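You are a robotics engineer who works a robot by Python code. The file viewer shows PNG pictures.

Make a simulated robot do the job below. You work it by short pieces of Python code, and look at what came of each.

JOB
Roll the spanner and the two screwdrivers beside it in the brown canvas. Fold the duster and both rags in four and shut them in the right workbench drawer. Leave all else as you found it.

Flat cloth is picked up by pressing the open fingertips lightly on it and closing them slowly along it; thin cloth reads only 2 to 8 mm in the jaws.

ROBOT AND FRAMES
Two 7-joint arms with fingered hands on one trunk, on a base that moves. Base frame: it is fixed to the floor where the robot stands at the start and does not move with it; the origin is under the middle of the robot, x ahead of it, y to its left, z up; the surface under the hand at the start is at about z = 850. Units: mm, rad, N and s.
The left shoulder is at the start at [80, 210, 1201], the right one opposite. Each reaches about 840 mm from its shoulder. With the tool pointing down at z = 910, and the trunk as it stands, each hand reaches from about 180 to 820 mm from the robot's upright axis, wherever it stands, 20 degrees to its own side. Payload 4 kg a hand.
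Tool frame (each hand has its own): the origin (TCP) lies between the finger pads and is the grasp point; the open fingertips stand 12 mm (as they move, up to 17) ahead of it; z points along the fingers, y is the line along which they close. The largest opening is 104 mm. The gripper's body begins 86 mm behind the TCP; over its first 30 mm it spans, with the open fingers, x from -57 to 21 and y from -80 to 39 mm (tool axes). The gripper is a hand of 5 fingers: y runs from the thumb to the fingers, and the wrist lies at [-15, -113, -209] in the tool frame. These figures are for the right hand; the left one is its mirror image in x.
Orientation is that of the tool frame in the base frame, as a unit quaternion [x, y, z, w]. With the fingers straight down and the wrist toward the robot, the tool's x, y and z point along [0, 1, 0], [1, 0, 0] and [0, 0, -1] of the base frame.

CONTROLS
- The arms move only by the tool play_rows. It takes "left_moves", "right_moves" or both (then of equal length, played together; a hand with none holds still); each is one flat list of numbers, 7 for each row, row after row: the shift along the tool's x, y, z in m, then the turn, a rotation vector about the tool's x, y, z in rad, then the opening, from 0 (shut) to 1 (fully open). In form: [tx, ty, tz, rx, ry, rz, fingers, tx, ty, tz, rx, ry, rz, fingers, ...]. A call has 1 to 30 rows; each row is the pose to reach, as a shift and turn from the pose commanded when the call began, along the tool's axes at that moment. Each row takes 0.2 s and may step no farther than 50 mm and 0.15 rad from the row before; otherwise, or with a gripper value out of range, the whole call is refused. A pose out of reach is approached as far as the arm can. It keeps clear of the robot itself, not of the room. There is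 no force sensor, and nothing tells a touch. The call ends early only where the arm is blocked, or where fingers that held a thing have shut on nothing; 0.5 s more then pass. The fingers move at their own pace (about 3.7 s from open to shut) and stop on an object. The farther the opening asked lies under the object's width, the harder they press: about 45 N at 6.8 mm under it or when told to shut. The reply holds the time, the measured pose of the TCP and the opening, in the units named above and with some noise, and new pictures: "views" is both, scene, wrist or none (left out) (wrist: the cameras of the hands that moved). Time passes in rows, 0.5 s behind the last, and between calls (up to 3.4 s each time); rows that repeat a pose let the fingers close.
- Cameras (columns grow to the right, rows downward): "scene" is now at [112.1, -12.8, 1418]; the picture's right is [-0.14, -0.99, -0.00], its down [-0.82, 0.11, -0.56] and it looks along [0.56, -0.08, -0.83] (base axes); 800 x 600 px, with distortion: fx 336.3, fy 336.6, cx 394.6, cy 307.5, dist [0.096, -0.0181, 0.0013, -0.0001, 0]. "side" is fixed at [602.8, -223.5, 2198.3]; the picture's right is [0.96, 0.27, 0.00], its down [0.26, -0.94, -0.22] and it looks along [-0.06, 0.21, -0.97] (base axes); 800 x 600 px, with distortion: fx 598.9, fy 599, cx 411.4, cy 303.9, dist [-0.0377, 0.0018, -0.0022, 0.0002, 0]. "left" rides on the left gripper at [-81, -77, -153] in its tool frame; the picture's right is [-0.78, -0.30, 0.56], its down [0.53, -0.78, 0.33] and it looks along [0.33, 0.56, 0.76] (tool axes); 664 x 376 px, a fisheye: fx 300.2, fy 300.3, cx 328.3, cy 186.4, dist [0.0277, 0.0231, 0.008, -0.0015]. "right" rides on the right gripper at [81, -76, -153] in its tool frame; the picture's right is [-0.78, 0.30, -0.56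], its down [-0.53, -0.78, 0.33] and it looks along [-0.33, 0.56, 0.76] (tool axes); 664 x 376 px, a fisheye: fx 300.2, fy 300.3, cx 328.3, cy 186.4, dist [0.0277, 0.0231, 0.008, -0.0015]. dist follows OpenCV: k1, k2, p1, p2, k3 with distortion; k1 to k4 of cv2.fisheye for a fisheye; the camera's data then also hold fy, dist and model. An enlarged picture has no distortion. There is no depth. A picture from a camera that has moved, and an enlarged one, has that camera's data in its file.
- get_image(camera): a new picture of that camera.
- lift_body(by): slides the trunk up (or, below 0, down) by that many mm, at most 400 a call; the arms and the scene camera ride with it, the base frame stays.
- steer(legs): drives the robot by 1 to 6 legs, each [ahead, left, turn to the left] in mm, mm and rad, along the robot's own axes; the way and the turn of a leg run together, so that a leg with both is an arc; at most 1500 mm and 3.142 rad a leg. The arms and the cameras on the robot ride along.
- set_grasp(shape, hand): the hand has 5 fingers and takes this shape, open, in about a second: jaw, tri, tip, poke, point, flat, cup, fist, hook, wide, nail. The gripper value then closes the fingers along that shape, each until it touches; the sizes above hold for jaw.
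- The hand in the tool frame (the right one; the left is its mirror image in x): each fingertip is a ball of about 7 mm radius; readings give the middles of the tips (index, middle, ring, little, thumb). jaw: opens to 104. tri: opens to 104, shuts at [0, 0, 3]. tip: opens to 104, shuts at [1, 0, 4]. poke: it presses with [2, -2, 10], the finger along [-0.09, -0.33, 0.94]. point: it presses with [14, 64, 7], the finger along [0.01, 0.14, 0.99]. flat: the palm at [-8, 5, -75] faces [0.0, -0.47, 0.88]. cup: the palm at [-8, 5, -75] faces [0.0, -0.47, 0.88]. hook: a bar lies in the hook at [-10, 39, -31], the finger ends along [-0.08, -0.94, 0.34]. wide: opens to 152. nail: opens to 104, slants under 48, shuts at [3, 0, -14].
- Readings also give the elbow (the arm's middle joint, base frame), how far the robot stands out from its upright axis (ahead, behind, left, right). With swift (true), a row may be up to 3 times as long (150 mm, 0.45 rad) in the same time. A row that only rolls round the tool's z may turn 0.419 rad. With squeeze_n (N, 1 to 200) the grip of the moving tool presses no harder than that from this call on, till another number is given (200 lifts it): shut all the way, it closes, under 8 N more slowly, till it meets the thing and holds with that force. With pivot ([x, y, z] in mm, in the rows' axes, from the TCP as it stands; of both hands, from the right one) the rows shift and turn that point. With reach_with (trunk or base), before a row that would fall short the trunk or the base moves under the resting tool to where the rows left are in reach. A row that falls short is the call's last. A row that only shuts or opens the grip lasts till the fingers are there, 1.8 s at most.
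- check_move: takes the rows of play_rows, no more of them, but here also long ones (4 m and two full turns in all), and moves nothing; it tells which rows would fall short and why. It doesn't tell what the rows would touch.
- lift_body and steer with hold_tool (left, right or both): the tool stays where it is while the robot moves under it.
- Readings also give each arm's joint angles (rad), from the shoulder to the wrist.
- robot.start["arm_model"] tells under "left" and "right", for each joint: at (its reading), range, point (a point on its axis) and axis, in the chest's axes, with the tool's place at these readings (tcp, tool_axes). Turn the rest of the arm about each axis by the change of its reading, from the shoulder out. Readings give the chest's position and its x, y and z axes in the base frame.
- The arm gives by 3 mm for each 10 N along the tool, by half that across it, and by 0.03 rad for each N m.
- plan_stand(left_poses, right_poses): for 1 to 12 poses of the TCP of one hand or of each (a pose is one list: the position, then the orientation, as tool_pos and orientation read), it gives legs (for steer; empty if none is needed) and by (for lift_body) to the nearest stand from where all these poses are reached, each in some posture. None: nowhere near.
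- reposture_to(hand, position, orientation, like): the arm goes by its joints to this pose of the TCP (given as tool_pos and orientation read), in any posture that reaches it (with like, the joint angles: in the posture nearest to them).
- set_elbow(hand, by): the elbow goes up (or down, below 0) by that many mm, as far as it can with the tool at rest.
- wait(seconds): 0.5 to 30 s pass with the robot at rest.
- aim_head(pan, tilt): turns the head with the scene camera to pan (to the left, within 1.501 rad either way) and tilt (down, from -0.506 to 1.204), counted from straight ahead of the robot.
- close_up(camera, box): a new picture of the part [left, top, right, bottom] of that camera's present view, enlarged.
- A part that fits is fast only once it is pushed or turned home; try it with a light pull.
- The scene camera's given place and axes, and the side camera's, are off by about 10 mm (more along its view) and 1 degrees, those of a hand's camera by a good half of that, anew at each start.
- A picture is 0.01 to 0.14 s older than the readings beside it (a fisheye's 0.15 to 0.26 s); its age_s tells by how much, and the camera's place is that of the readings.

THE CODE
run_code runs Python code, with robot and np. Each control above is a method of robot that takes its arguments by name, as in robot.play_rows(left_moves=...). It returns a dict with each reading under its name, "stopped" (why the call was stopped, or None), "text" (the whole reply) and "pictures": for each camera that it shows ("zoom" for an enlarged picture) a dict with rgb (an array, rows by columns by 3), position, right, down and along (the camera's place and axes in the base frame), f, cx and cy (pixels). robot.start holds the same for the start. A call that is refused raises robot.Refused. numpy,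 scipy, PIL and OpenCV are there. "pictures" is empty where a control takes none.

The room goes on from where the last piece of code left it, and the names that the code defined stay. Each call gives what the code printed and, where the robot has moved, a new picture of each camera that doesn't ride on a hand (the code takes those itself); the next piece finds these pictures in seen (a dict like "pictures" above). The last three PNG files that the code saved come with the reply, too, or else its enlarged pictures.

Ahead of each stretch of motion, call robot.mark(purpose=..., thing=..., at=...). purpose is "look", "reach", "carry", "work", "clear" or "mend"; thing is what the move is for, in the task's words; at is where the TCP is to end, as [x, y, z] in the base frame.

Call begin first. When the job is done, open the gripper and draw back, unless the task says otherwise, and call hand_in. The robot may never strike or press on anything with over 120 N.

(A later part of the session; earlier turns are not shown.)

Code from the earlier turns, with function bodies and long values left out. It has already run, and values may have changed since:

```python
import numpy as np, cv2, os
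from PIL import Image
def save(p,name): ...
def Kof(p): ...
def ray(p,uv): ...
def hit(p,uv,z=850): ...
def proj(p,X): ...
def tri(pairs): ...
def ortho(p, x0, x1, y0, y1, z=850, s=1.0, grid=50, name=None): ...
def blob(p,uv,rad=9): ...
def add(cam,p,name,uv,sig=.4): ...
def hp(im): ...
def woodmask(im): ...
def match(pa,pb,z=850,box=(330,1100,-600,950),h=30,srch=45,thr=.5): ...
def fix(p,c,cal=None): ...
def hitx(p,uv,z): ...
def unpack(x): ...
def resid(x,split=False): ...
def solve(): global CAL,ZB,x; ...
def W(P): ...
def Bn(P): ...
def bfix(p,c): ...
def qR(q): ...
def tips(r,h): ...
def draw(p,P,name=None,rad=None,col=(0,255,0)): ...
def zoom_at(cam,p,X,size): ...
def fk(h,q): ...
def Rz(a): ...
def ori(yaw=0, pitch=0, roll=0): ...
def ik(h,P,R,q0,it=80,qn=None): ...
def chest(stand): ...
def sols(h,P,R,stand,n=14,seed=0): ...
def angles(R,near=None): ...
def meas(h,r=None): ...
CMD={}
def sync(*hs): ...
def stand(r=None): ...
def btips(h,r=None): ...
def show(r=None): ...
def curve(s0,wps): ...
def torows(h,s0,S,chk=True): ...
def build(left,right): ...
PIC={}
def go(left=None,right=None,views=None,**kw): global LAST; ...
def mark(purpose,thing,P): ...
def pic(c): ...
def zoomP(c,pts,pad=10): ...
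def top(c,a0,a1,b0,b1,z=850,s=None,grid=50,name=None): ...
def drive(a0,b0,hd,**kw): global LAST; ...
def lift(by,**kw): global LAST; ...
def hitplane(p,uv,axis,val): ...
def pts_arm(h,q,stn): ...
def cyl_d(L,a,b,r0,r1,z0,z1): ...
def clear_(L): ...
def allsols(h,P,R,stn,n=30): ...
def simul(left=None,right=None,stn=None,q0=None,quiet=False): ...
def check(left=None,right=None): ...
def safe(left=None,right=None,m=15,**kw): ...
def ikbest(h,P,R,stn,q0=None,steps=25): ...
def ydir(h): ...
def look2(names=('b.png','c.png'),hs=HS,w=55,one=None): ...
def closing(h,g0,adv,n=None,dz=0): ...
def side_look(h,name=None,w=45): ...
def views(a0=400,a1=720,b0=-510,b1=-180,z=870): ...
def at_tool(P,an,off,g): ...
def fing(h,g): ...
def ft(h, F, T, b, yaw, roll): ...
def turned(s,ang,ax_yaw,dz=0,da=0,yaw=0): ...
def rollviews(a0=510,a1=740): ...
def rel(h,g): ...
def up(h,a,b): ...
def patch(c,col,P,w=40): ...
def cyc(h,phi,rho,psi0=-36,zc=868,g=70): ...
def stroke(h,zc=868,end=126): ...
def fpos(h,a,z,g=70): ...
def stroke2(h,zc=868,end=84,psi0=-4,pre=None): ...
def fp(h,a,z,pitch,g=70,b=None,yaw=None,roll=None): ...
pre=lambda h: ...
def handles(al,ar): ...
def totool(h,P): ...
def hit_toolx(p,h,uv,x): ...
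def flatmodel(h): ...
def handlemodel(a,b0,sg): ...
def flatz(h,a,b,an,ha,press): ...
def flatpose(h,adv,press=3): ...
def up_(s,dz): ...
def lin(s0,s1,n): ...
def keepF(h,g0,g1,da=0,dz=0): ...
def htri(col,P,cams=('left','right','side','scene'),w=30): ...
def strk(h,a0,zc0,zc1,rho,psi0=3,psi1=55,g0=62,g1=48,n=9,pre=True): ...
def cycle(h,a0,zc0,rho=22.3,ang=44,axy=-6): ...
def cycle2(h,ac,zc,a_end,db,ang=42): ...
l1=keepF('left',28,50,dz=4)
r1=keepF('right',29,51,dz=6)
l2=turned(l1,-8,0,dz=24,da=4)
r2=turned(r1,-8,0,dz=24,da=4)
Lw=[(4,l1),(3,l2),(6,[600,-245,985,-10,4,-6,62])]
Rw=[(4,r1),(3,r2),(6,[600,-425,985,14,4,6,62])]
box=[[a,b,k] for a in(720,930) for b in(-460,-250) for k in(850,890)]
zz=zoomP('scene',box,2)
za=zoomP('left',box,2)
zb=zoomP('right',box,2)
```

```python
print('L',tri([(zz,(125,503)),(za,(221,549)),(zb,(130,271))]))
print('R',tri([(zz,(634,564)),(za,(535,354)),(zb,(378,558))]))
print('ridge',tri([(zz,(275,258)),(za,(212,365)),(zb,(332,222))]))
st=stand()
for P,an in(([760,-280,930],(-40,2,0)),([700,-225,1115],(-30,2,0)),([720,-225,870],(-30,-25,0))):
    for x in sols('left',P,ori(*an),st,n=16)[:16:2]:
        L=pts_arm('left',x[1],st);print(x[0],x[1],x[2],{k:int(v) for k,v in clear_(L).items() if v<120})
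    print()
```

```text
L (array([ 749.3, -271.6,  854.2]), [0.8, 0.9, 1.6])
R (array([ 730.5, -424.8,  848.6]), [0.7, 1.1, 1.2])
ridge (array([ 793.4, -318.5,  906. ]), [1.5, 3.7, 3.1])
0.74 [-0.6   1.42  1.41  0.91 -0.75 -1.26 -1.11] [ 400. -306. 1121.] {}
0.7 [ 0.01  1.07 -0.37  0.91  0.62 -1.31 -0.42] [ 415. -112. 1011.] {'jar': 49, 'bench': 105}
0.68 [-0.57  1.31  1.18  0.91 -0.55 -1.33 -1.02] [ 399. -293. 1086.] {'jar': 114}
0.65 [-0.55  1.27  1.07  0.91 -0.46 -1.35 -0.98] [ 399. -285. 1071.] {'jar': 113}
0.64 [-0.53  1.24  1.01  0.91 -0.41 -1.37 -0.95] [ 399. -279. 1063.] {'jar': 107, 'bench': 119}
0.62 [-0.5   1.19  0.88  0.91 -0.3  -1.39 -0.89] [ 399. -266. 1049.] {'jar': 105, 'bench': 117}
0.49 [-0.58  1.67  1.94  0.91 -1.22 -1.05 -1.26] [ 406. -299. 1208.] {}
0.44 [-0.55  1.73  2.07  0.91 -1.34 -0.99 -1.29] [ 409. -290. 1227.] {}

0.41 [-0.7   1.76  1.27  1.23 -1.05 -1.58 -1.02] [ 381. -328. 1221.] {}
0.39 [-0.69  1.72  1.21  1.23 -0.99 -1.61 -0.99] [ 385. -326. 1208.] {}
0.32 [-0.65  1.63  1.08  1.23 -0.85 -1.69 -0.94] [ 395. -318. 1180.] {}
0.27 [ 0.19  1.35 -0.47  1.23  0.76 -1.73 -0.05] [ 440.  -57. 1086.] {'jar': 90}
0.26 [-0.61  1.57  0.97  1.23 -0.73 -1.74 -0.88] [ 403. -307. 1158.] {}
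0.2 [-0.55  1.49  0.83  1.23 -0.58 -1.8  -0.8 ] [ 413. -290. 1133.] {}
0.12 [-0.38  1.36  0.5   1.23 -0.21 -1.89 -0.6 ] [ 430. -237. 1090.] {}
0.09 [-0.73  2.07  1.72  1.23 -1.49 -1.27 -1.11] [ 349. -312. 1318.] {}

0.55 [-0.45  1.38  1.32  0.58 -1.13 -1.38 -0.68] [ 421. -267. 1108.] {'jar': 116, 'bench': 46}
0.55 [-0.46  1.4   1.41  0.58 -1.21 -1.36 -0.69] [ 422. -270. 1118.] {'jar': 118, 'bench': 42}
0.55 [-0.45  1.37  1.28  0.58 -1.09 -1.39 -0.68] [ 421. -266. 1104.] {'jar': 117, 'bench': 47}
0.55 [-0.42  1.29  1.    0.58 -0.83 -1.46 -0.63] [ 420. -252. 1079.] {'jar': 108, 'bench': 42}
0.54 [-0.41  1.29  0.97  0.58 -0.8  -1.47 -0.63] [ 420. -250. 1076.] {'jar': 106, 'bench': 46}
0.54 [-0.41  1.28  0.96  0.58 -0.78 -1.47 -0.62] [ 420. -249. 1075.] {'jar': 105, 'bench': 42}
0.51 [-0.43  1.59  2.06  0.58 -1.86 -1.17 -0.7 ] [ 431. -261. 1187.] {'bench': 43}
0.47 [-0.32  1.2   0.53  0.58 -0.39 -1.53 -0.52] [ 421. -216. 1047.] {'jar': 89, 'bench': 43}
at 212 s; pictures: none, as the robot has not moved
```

```python
def U(y): return np.array([np.cos(np.radians(y)),np.sin(np.radians(y))])
def cpose(c,yaw,z,g=38,out=12,pitch=2,roll=0):
    # thumb ball centre 'out' mm outside the corner c, along -u
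    p=np.array(c,float)+U(yaw)*(g/2+7.5-out);return [p[0],p[1],z,yaw,pitch,roll,g]
cL=(751,-271);cR=(731,-425)
gL=cpose(cL,-60,860,38,13);gR=cpose(cR,31,860,38,12)
up=lambda s,dz,**k:[s[0],s[1],s[2]+dz]+list(s[3:])
Lw=[(9,up(gL,55))];Rw=[(9,up(gR,55))]
mark('reach','duster',gL)
safe(Lw,Rw,m=15)
def aimview(h,s,w=50,c=None):
    R=ori(*s[3:6]);g=s[6];sx=1 if h=='right' else -1
    P=np.array([s[:3]+R@v for v in([6*sx,g/2+7.3,3.3],[-11*sx,g/2+7.3,4],[0,-g/2-7.5,2.5])]);P[:,2]=851
    m=P.mean(0);z=zoomP(c or h,[m+[i,j,k] for i in(-w,w) for j in(-w,w) for k in(0,20)],3);PIC[h+'z']=z
    return draw(z,P,rad=7)
Image.fromarray(np.hstack([aimview('left',gL),aimview('right',gR)])).save('a.png')
Image.fromarray(np.hstack([aimview('left',gL,c='right'),aimview('right',gR,c='left')])).save('b.png')
```

```text
left err 0.0 margin 0.6 {'jar': 97, 'bench': 105} q [-0.45  1.46  1.55  0.67 -0.82 -1.35 -1.41] elb [ 426. -267. 1139.]
right err 0.0 margin 0.47 {'bench': 105} q [ 0.5   1.53 -1.7   1.17  1.43 -0.77  0.24] elb [ 435. -702. 1161.]
arm-arm 44
9 rows in reach
["left joints allow a turn about the tool's z of: [0.349, -2.269]", "right joints allow a turn about the tool's z of: [2.094, -1.222]"]
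t 214.8 stopped None stand [  91.7 -344.4    2.1 1170.5]
  left cmd [ 757.8 -282.7  915.   -60.     2.    -0.    38. ] meas [ 757.6 -283.9  912.9  -60.2    1.8   -0.1   38.9] elb [ 424. -272. 1139.] q [-0.46  1.47  1.55  0.7  -0.81 -1.36 -1.42]
  right cmd [ 743.4 -417.5  915.    31.     2.     0.    38. ] meas [ 743.3 -416.4  914.    31.3    2.1   -0.3   38.1] elb [ 434. -702. 1160.] q [ 0.5   1.53 -1.69  1.18  1.41 -0.77  0.26]
at 215 s; pictures: scene, side, a.png, b.png
```

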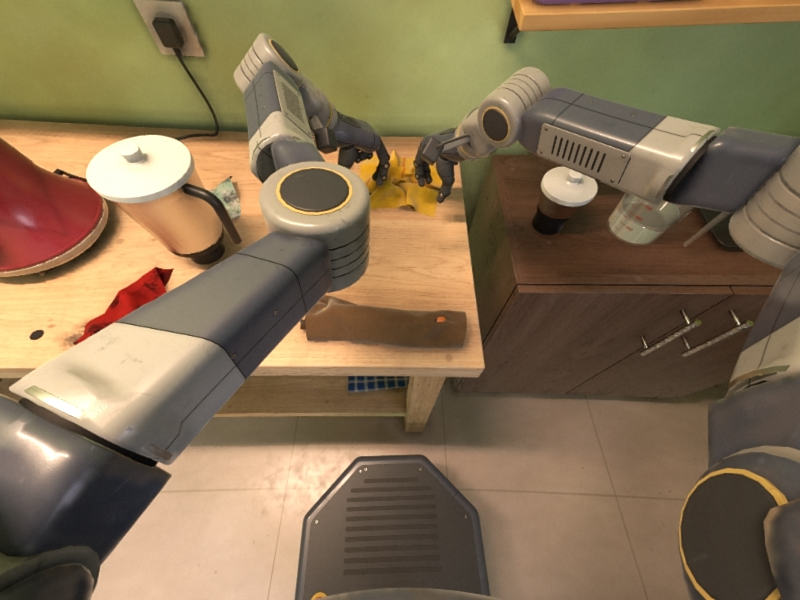

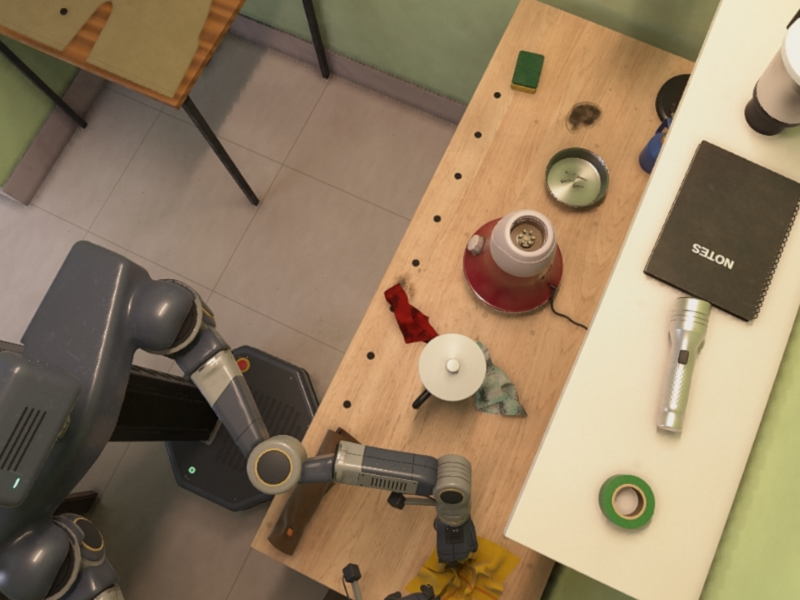

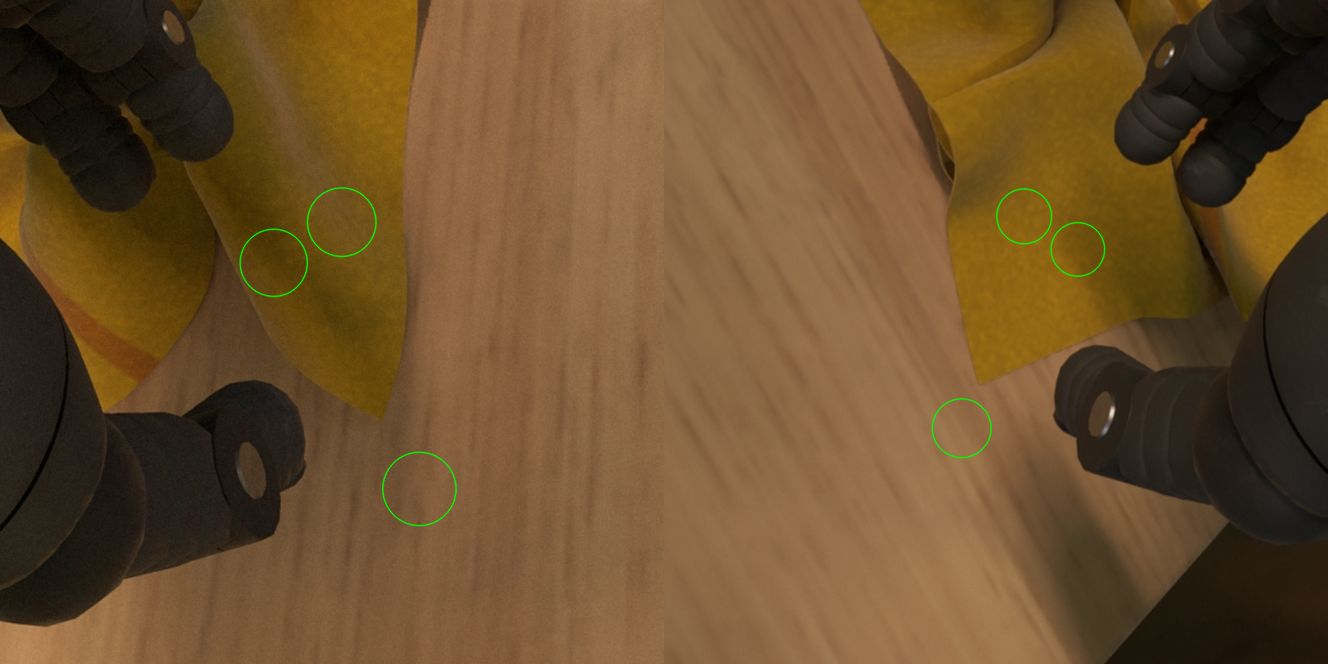

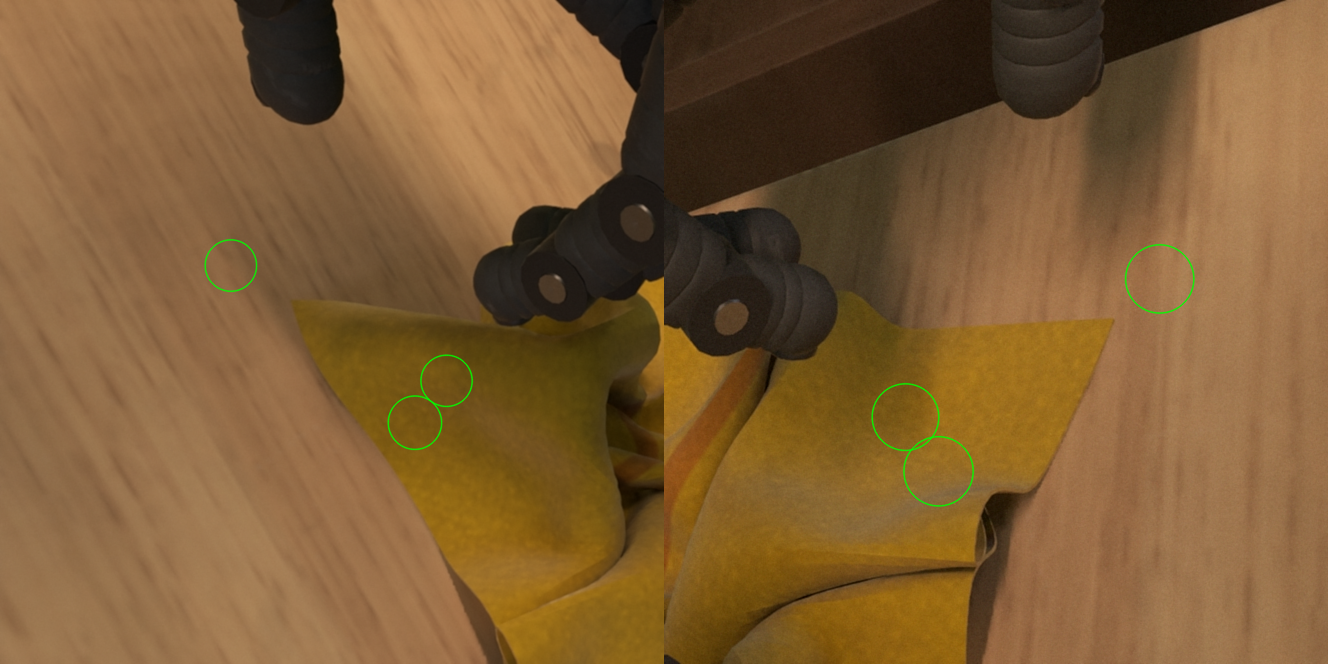

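```python
gL[2]=861.3;gR[2]=860.6
go([(4,up(gL,6)),(2,gL)],[(4,up(gR,6)),(2,gR)])
print(btips('left')[[0,1,4]],btips('right')[[0,1,4]])
go(closing('left',38,0),closing('right',38,0),squeeze_n=25)
print(btips('left')[[0,1,4]],btips('right')[[0,1,4]])
look2(one='a.png',w=40)
Image.fromarray(np.hstack([side_look('left',w=40),side_look('right',w=40)])).save('b.png')
```

```text
["left joints allow a turn about the tool's z of: [0.349, -2.269]", "right joints allow a turn about the tool's z of: [1.92, -1.047]"]
t 216.5 stopped None stand [  90.1 -344.2    2.1 1170.6]
  left cmd [ 757.8 -282.7  861.3  -60.     2.     0.    38. ] meas [ 757.7 -283.8  863.   -60.1    1.9    0.    38.1] elb [ 425. -261. 1112.] q [-0.42  1.38  1.56  0.62 -0.76 -1.28 -1.45]
  right cmd [ 743.4 -417.5  860.6   31.     2.     0.    38. ] meas [ 743.6 -415.8  863.3   31.3    2.1   -0.3   38.6] elb [ 435. -696. 1133.] q [ 0.47  1.43 -1.75  1.13  1.35 -0.68  0.26]
[[ 763.07 -311.12  860.46]
 [ 778.86 -302.07  859.96]
 [ 744.63 -260.14  859.52]] [[ 761.93 -394.6   860.34]
 [ 770.44 -410.49  860.08]
 [ 720.81 -429.92  859.12]]
["left joints allow a turn about the tool's z of: [0.349, -2.269]", "right joints allow a turn about the tool's z of: [1.92, -1.047]"]
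t 221.9 stopped None stand [  90.5 -344.2    2.1 1170.4]
  left cmd [ 757.8 -282.7  861.3  -60.     2.     0.     0. ] meas [ 757.6 -283.6  862.5  -60.1    2.1   -0.2    0. ] elb [ 425. -261. 1112.] q [-0.42  1.38  1.56  0.63 -0.76 -1.28 -1.45]
  right cmd [ 743.4 -417.5  860.6   31.     2.     0.     0. ] meas [ 743.1 -416.6  861.6   31.3    2.1   -0.1    4.6] elb [ 434. -697. 1132.] q [ 0.48  1.43 -1.75  1.13  1.35 -0.68  0.25]
[[ 751.6  -295.03  858.58]
 [ 766.53 -279.64  861.51]
 [ 755.5  -284.53  862.7 ]] [[ 746.81 -403.46  858.56]
 [ 752.42 -419.71  859.75]
 [ 740.2  -414.96  861.64]]
at 223 s; pictures: scene, side, a.png, b.png
```

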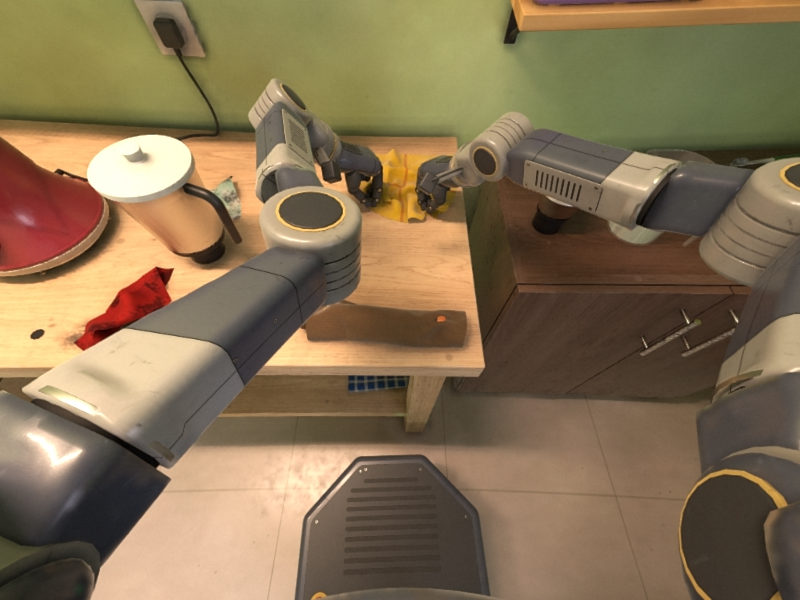

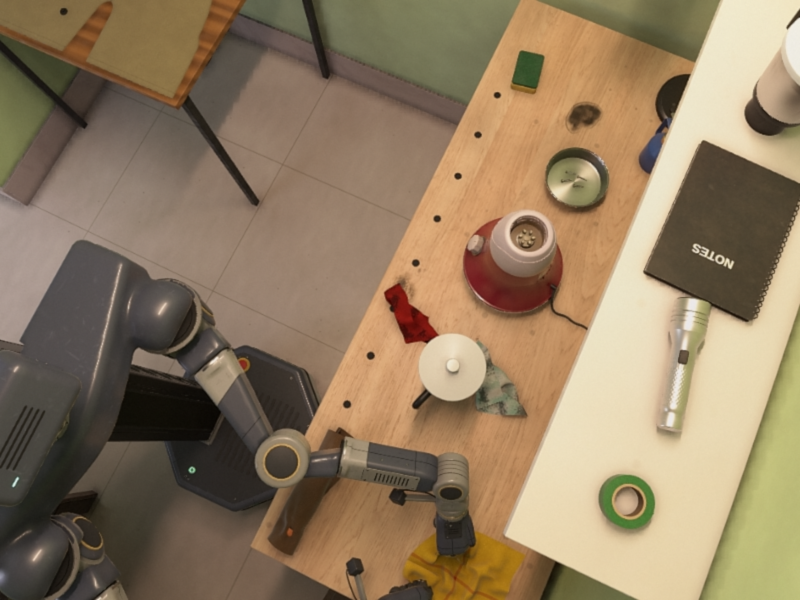

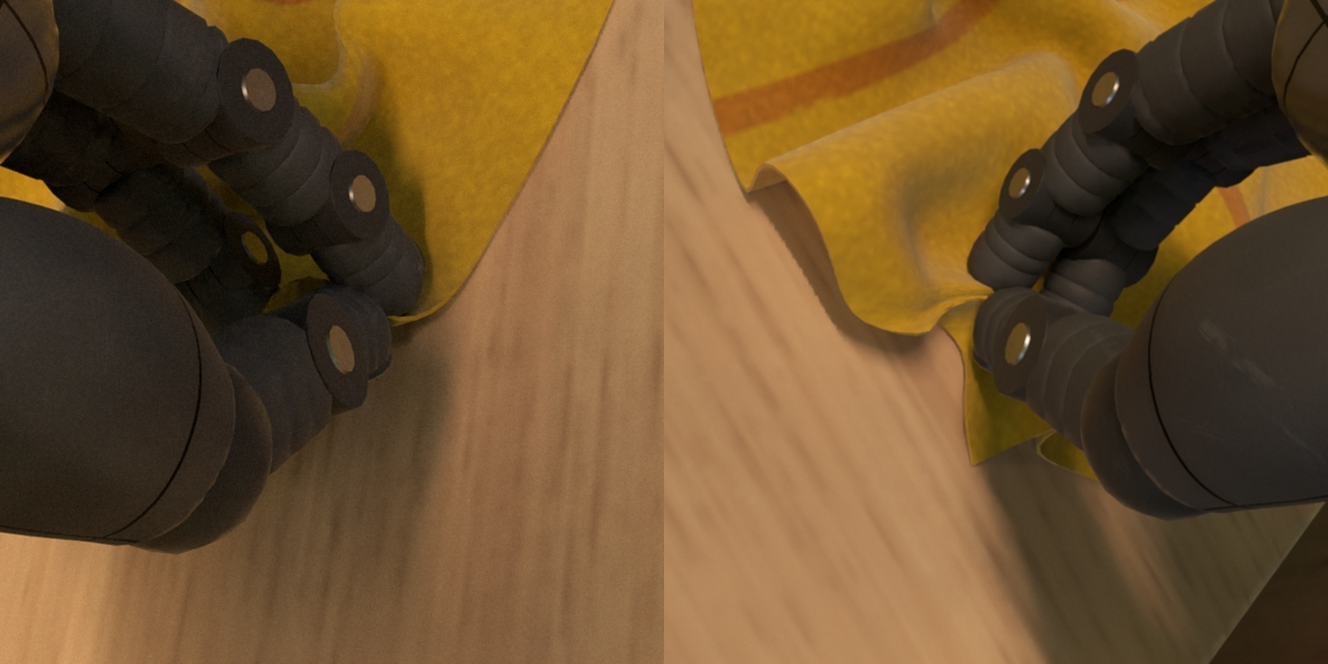

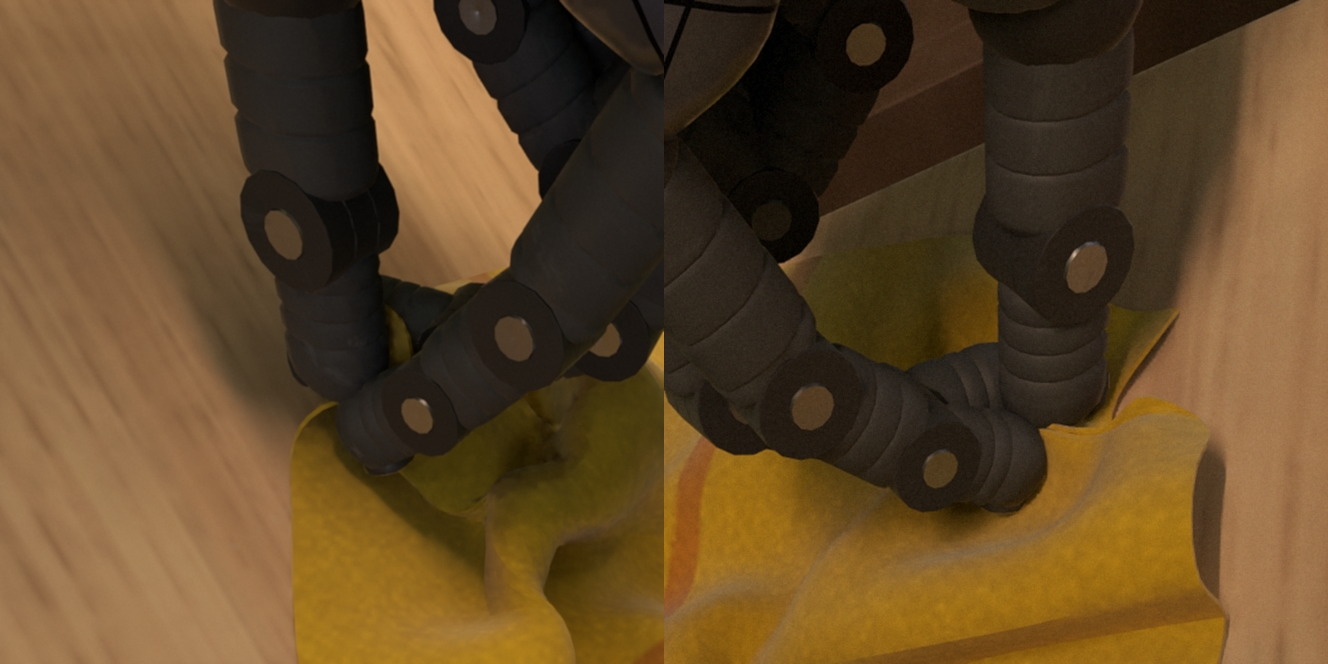

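```python
pS=top('side',670,990,-500,-190,z=853,s=3,grid=20,name='a.png')
box=[[a,b,k] for a in(690,960) for b in(-480,-230) for k in(850,890)]
zz=zoomP('scene',box,2);save(zz,'b.png')
Image.fromarray(np.hstack([pic('left')['rgb'],pic('right')['rgb']])).save('c.png')
```

```text
at 223 s; pictures: a.png, b.png, c.png
```

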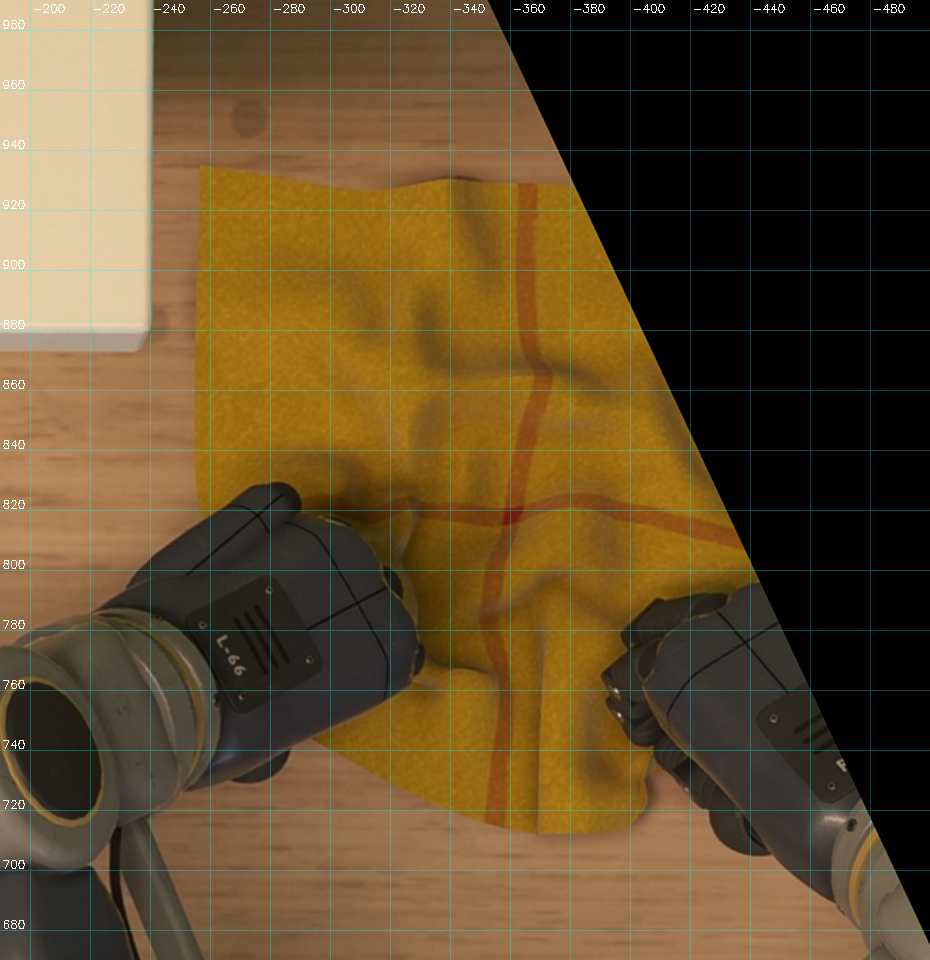

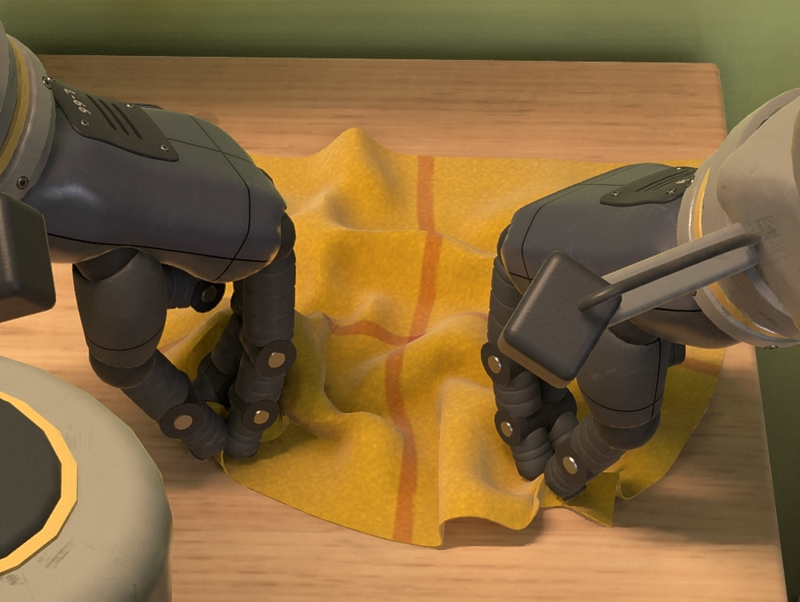

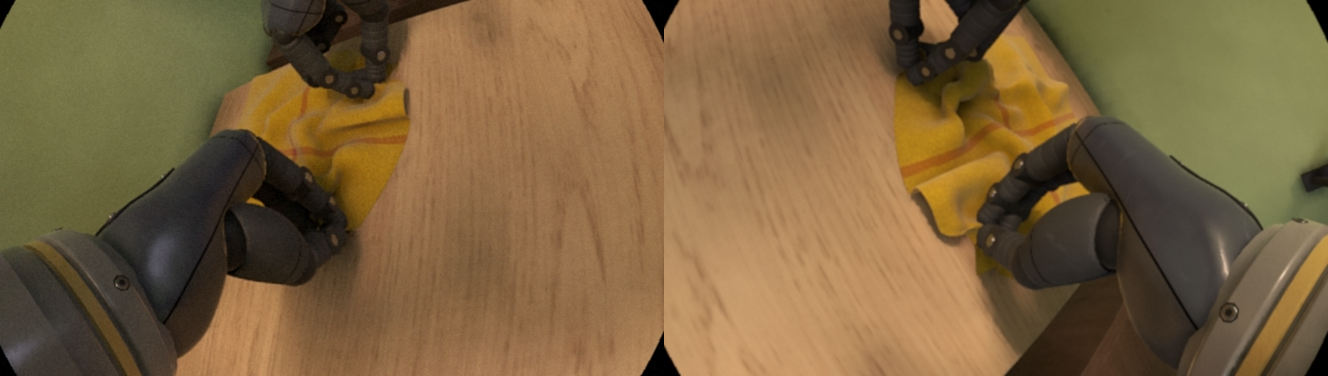

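```python
Lw=[(2,[757,-281,872,-60,2,0,0]),(6,[735,-258,945,-45,2,0,0])];Rw=[(2,[743,-418,872,31,2,0,0]),(6,[735,-422,945,31,2,0,0])]
mark('work','duster',Lw[-1][1])
safe(Lw,Rw)
def cviews(a0,a1,b0,b1,z0=850,z1=950,zt=853,s=None):
    top('side',a0,a1,b0,b1,z=zt,s=s or min(1000/(b1-b0),900/(a1-a0)),grid=20,name='a.png')
    zz=zoomP('scene',[[a,b,k] for a in(a0,a1) for b in(b0,b1) for k in(z0,z1)],2);save(zz,'b.png');PIC['sz']=zz
    Image.fromarray(np.vstack([np.hstack([side_look('left',w=50),side_look('right',w=50)]),np.hstack([pic('left')['rgb'],pic('right')['rgb']])])).save('c.png')
cviews(660,960,-500,-190)
```

```text
left err 0.0 margin 0.57 {'jar': 78, 'bench': 56} q [-0.62  1.49  1.52  1.04 -0.83 -1.37 -1.3 ] elb [ 399. -311. 1146.]
right err 0.0 margin 0.59 {'bench': 55} q [ 0.54  1.58 -1.66  1.23  1.45 -0.82  0.26] elb [ 429. -711. 1175.]
arm-arm 51
8 rows in reach
["left joints allow a turn about the tool's z of: [0.873, -2.269]", "right joints allow a turn about the tool's z of: [2.094, -1.222]", 'stopped in row 7 (right hand): the held thing left the tool; the commanded pose is now the measured one']
STOPPED stopped in row 7 (right hand): the held thing left the tool; the commanded pose is now the measured one
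t 224.7 stopped stopped in row 7 (right hand): the held thing left the tool; the commanded pose is now the measured one stand [  91.2 -344.5    2.1 1168.4]
  left cmd [ 735. -258.  945.  -45.    2.    0.    0.] meas [ 736.8 -261.2  937.1  -46.8    2.3   -0.1    0. ] elb [ 401. -311. 1146.] q [-0.61  1.5   1.54  1.03 -0.83 -1.37 -1.35]
  right cmd [ 735. -422.  945.   31.    2.    0.    0.] meas [ 735.  -420.2  938.3   31.3    2.1   -0.1    0. ] elb [ 429. -711. 1174.] q [ 0.53  1.58 -1.67  1.24  1.44 -0.81  0.27]
Traceback (most recent call last):
  File "code102", line 3, in <module>
    safe(Lw,Rw)
    ~~~~^^^^^^^
  File "code38", line 24, in safe
    if c>=m and ok: return go(left,right,**kw)
                           ~~^^^^^^^^^^^^^^^^^
  File "code14", line 71, in go
    print('STOPPED',LAST['stopped']);show();raise RuntimeError('stopped')
                                            ^^^^^^^^^^^^^^^^^^^^^^^^^^^^^
RuntimeError: stopped
at 225 s; pictures: scene, side
```

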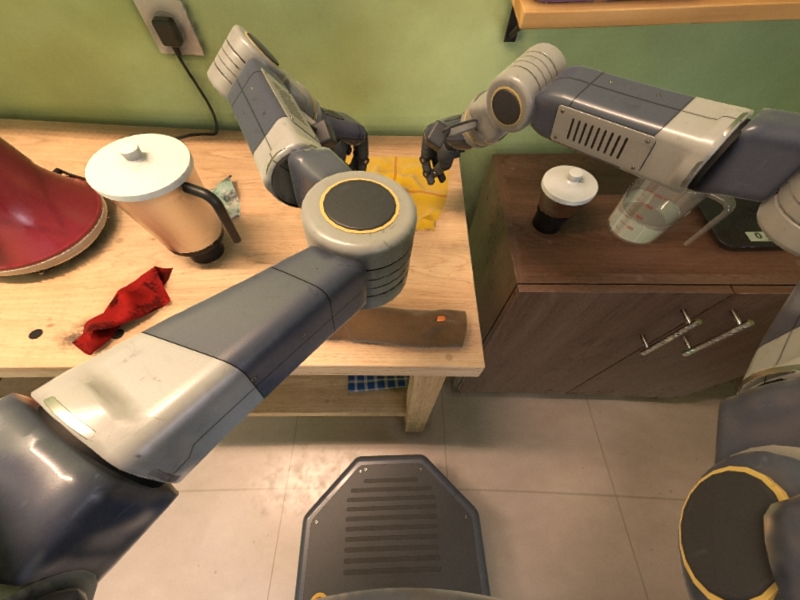

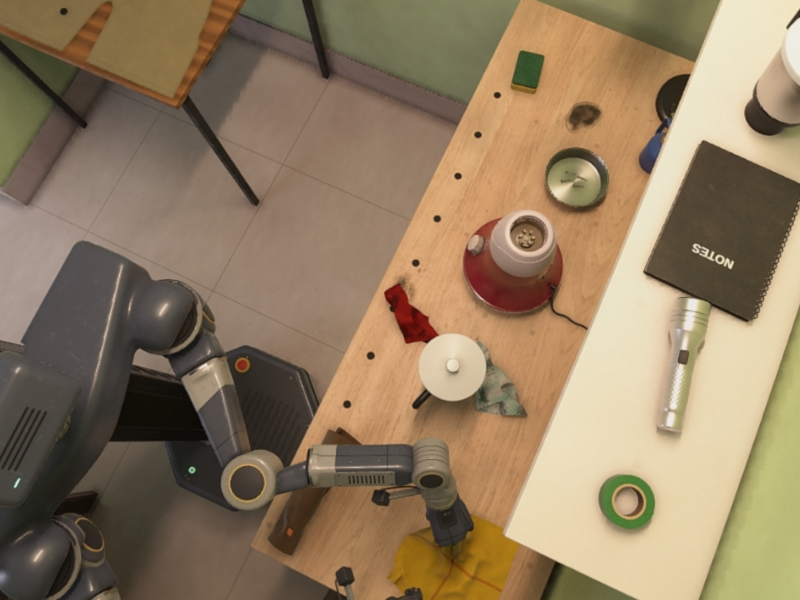

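```python
sync();
def cviews(a0,a1,b0,b1,z0=850,z1=950,zt=853,s=None):
    top('side',a0,a1,b0,b1,z=zt,s=s or min(1000/(b1-b0),900/(a1-a0)),grid=20,name='a.png')
    zz=zoomP('scene',[[a,b,k] for a in(a0,a1) for b in(b0,b1) for k in(z0,z1)],2);save(zz,'b.png');PIC['sz']=zz
    Image.fromarray(np.vstack([np.hstack([side_look('left',w=50),side_look('right',w=50)]),np.hstack([pic('left')['rgb'],pic('right')['rgb']])])).save('c.png')
cviews(660,960,-500,-190);print(CMD, btips('left')[[0,1,4]],btips('right')[[0,1,4]])
```

```text
{'left': array([ 736.8 , -261.21,  937.1 ,  -46.78,    2.25,   -0.1 ,    0.  ]), 'right': array([ 735.04, -420.19,  938.3 ,   31.32,    2.13,   -0.09,    0.  ])} [[ 738.68 -273.15  932.5 ]
 [ 741.14 -251.51  939.52]
 [ 738.72 -268.07  939.36]] [[ 733.74 -410.57  935.83]
 [ 738.06 -430.52  940.51]
 [ 745.37 -412.26  942.48]]
at 225 s; pictures: a.png, b.png, c.png
```

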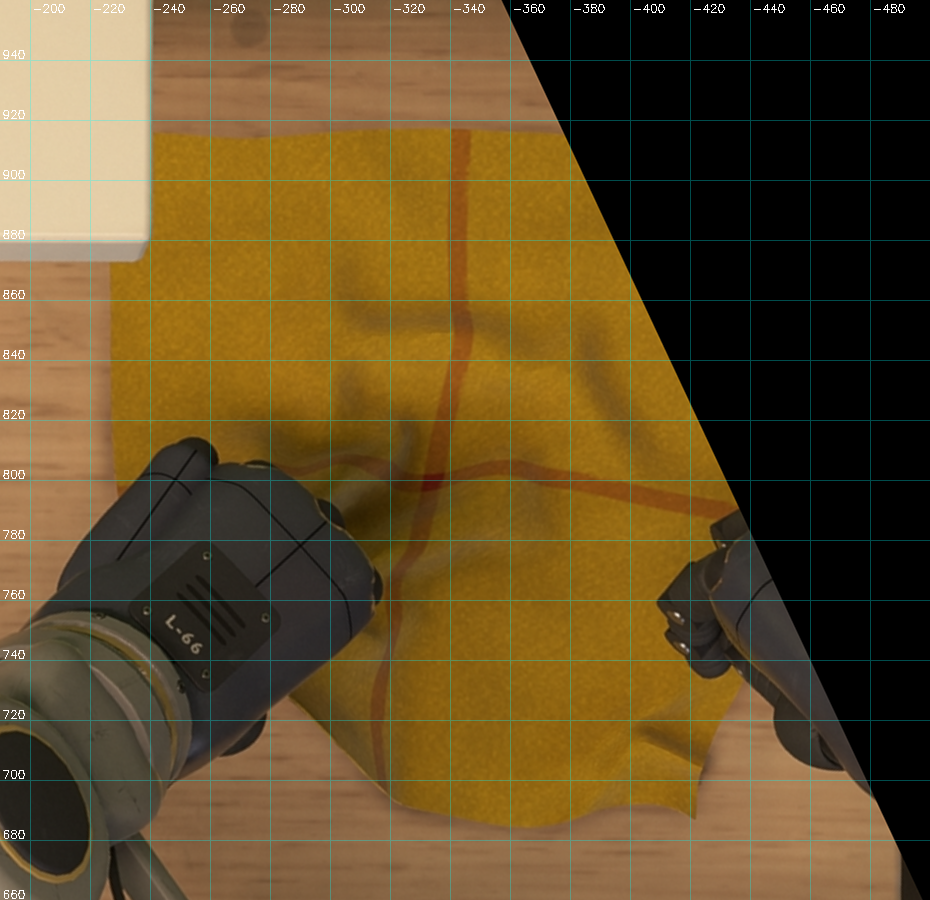

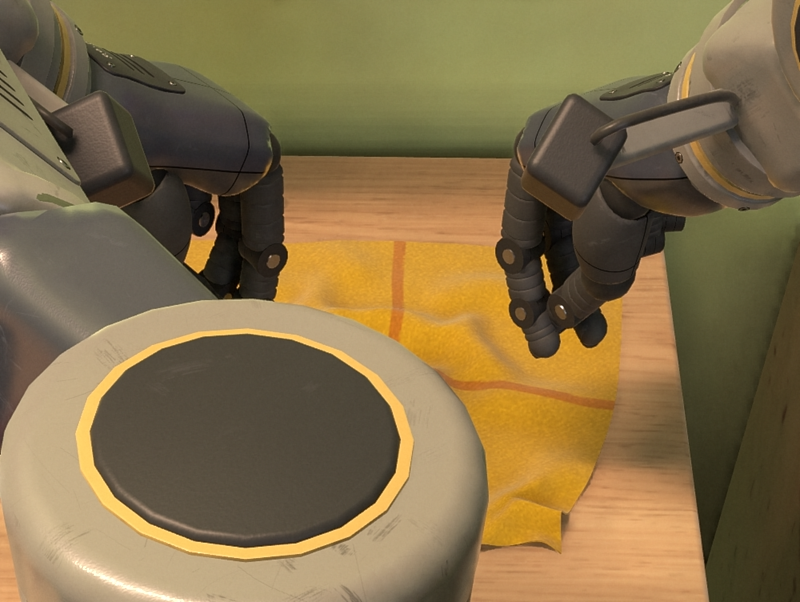

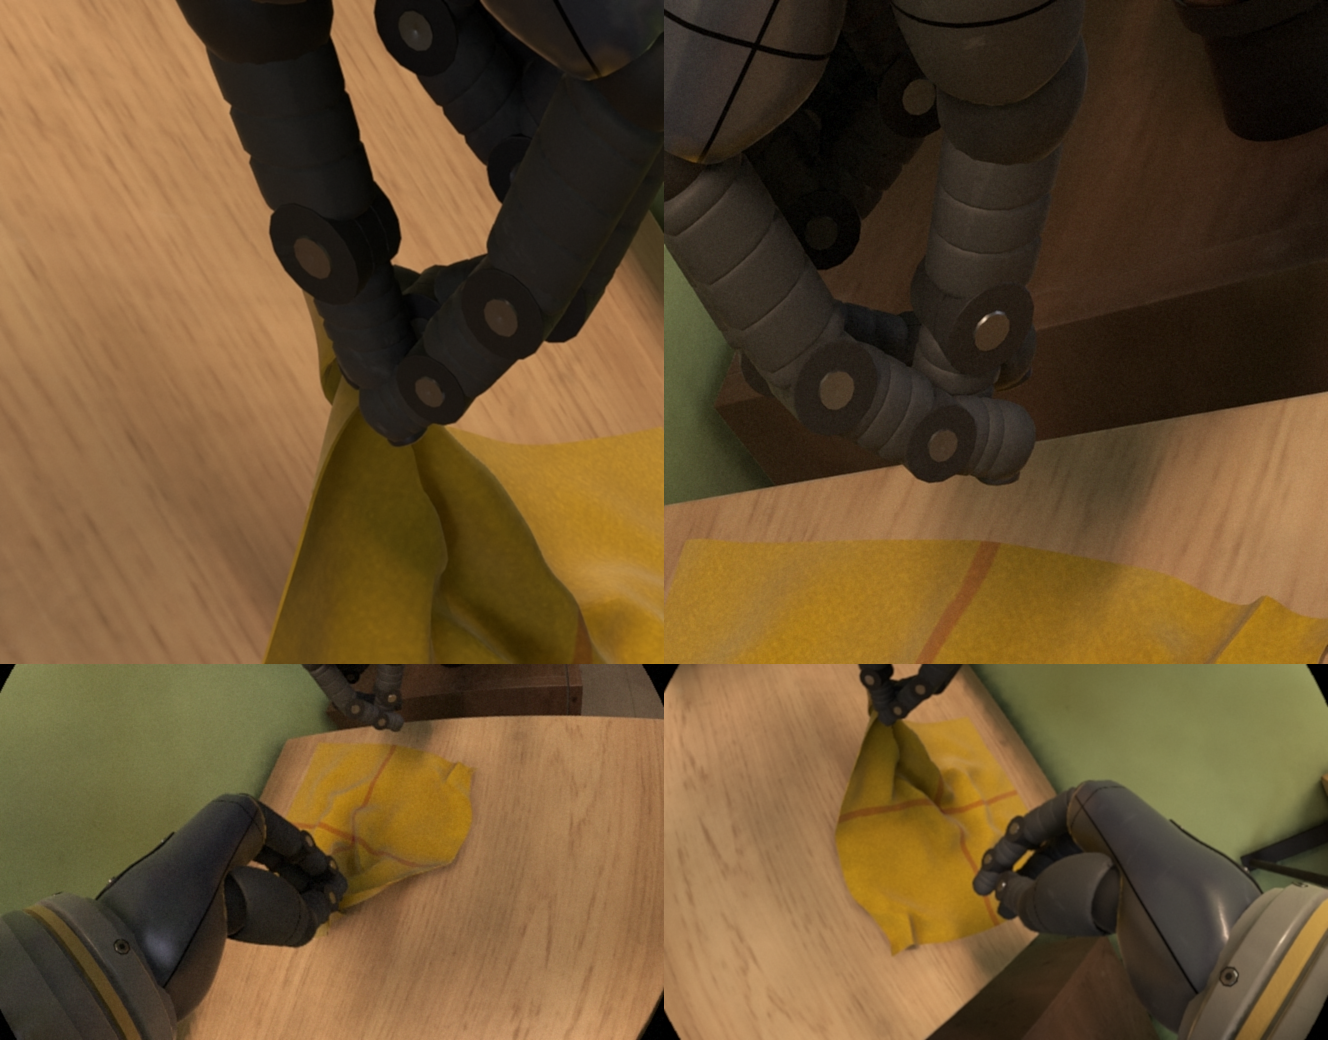

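```python
box=[[a,b,k] for a in(670,750) for b in(-455,-375) for k in(850,870)]
za=zoomP('right',box,2);zb=zoomP('left',box,2)
Image.fromarray(np.hstack([za['rgb'],zb['rgb']])).save('b.png')
gR=cpose((688,-421),30,860.6,38,11)
Image.fromarray(np.hstack([aimview('right',gR),aimview('right',gR,c='left')])).save('a.png')
```

```text
at 225 s; pictures: b.png, a.png
```

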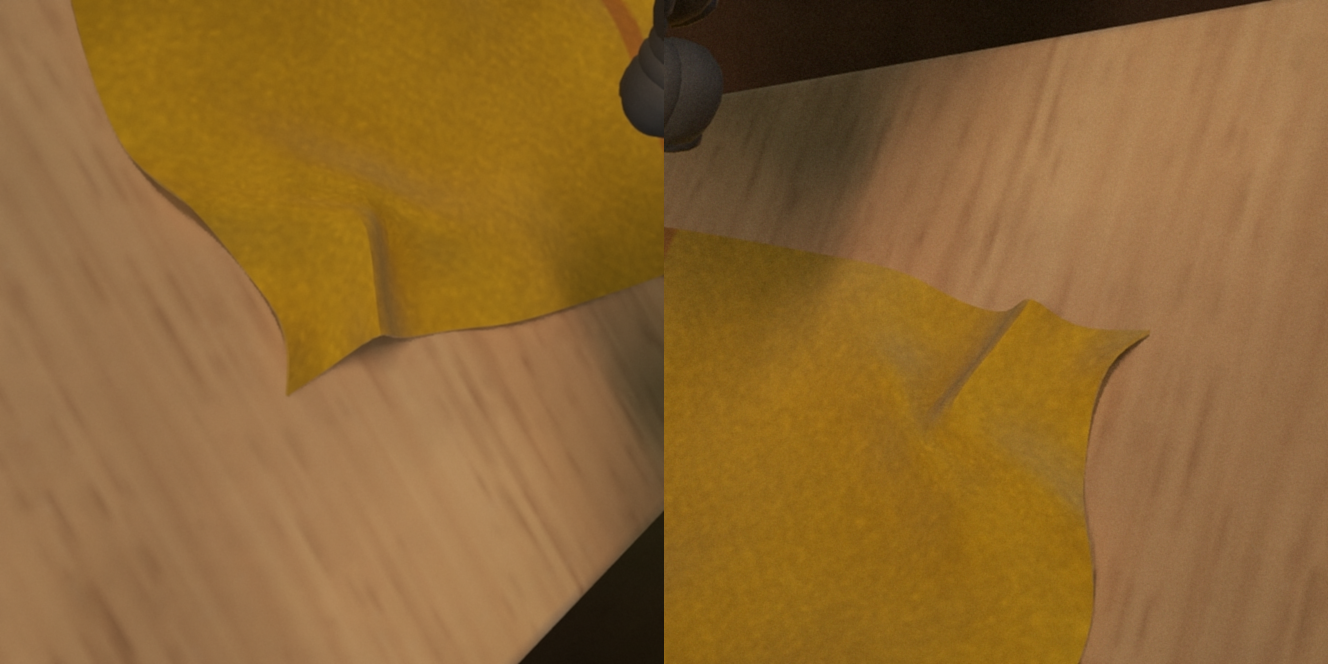

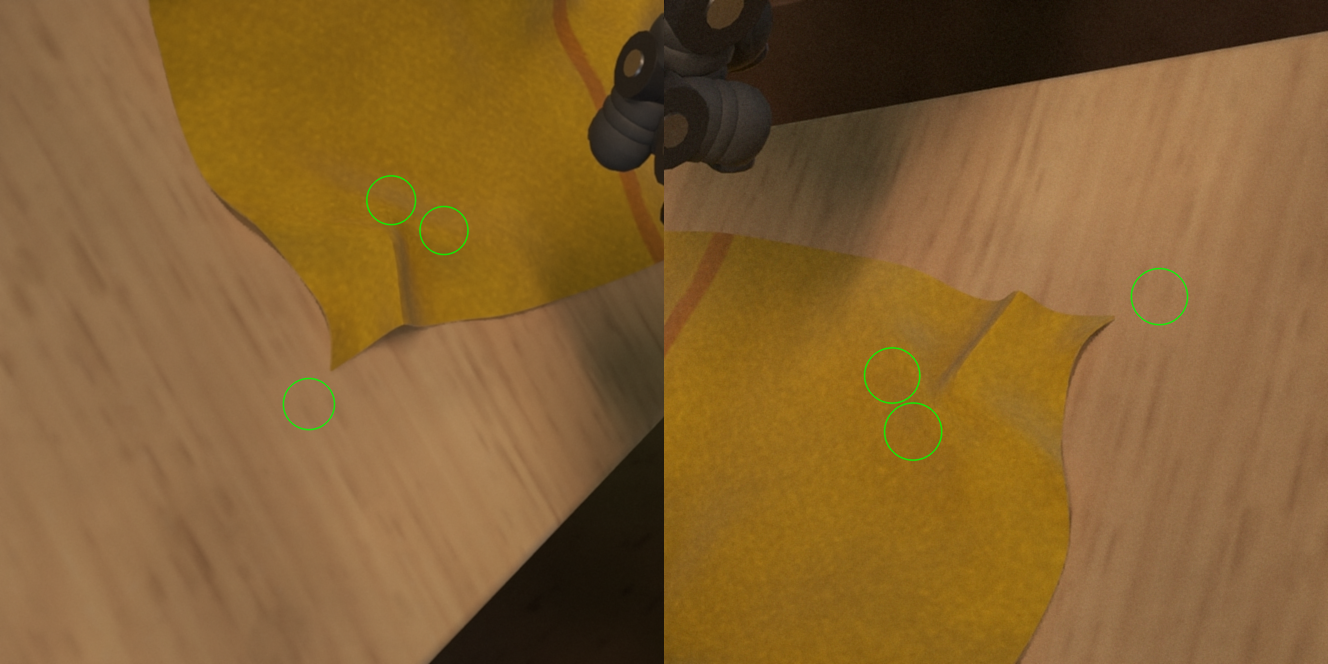

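```python
gR=cpose((688,-421),32,861.2,38,11,pitch=3)
mark('mend','duster',gR)
Rw=[(6,up(gR,22)),(2,up(gR,5)),(2,gR)]
safe(None,Rw)
print(btips('right')[[0,1,4]])
go(None,closing('right',38,0),squeeze_n=12)
print(btips('right')[[0,1,4]])
Image.fromarray(np.hstack([side_look('right',w=40),aimview('right',CMD['right'],w=40)])).save('b.png')
```

```text
left err 0 margin 0.63 {'jar': 103} q [-0.61  1.5   1.54  1.03 -0.83 -1.37 -1.35] elb [ 402. -309. 1146.]
right err 0.0 margin 0.6 {'bench': 52} q [ 0.58  1.45 -1.81  1.35  1.22 -0.66  0.44] elb [ 423. -720. 1138.]
arm-arm 83
10 rows in reach
["right joints allow a turn about the tool's z of: [2.443, -1.571]"]
t 227.4 stopped None stand [  90.9 -344.3    2.1 1168.2]
  left cmd [ 736.8 -261.2  937.1  -46.8    2.3   -0.1    0. ] meas [ 736.7 -260.8  937.7  -46.9    2.1   -0.1    0. ] elb [ 401. -311. 1146.] q [-0.61  1.5   1.54  1.03 -0.83 -1.38 -1.34]
  right cmd [ 701.1 -412.8  861.2   32.     3.     0.    38. ] meas [ 701.2 -412.7  863.8   31.8    3.1    0.    38.9] elb [ 420. -721. 1138.] q [ 0.57  1.45 -1.79  1.36  1.2  -0.67  0.46]
[[ 719.44 -391.98  861.55]
 [ 727.79 -405.52  862.35]
 [ 678.94 -426.65  858.25]]
["right joints allow a turn about the tool's z of: [2.443, -1.571]"]
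t 231.0 stopped None stand [  91.6 -344.4    2.1 1168.1]
  left cmd [ 736.8 -261.2  937.1  -46.8    2.3   -0.1    0. ] meas [ 737.2 -260.8  937.2  -46.9    2.1   -0.1    0. ] elb [ 401. -311. 1146.] q [-0.61  1.5   1.54  1.03 -0.83 -1.38 -1.34]
  right cmd [ 701.1 -412.8  861.2   32.     3.     0.     0. ] meas [ 701.4 -412.5  861.6   31.7    3.1    0.     8.4] elb [ 420. -721. 1137.] q [ 0.57  1.45 -1.79  1.36  1.2  -0.67  0.46]
[[ 705.64 -400.73  859.04]
 [ 713.45 -415.53  859.67]
 [ 697.65 -413.78  859.68]]
at 231 s; pictures: scene, side, b.png
```

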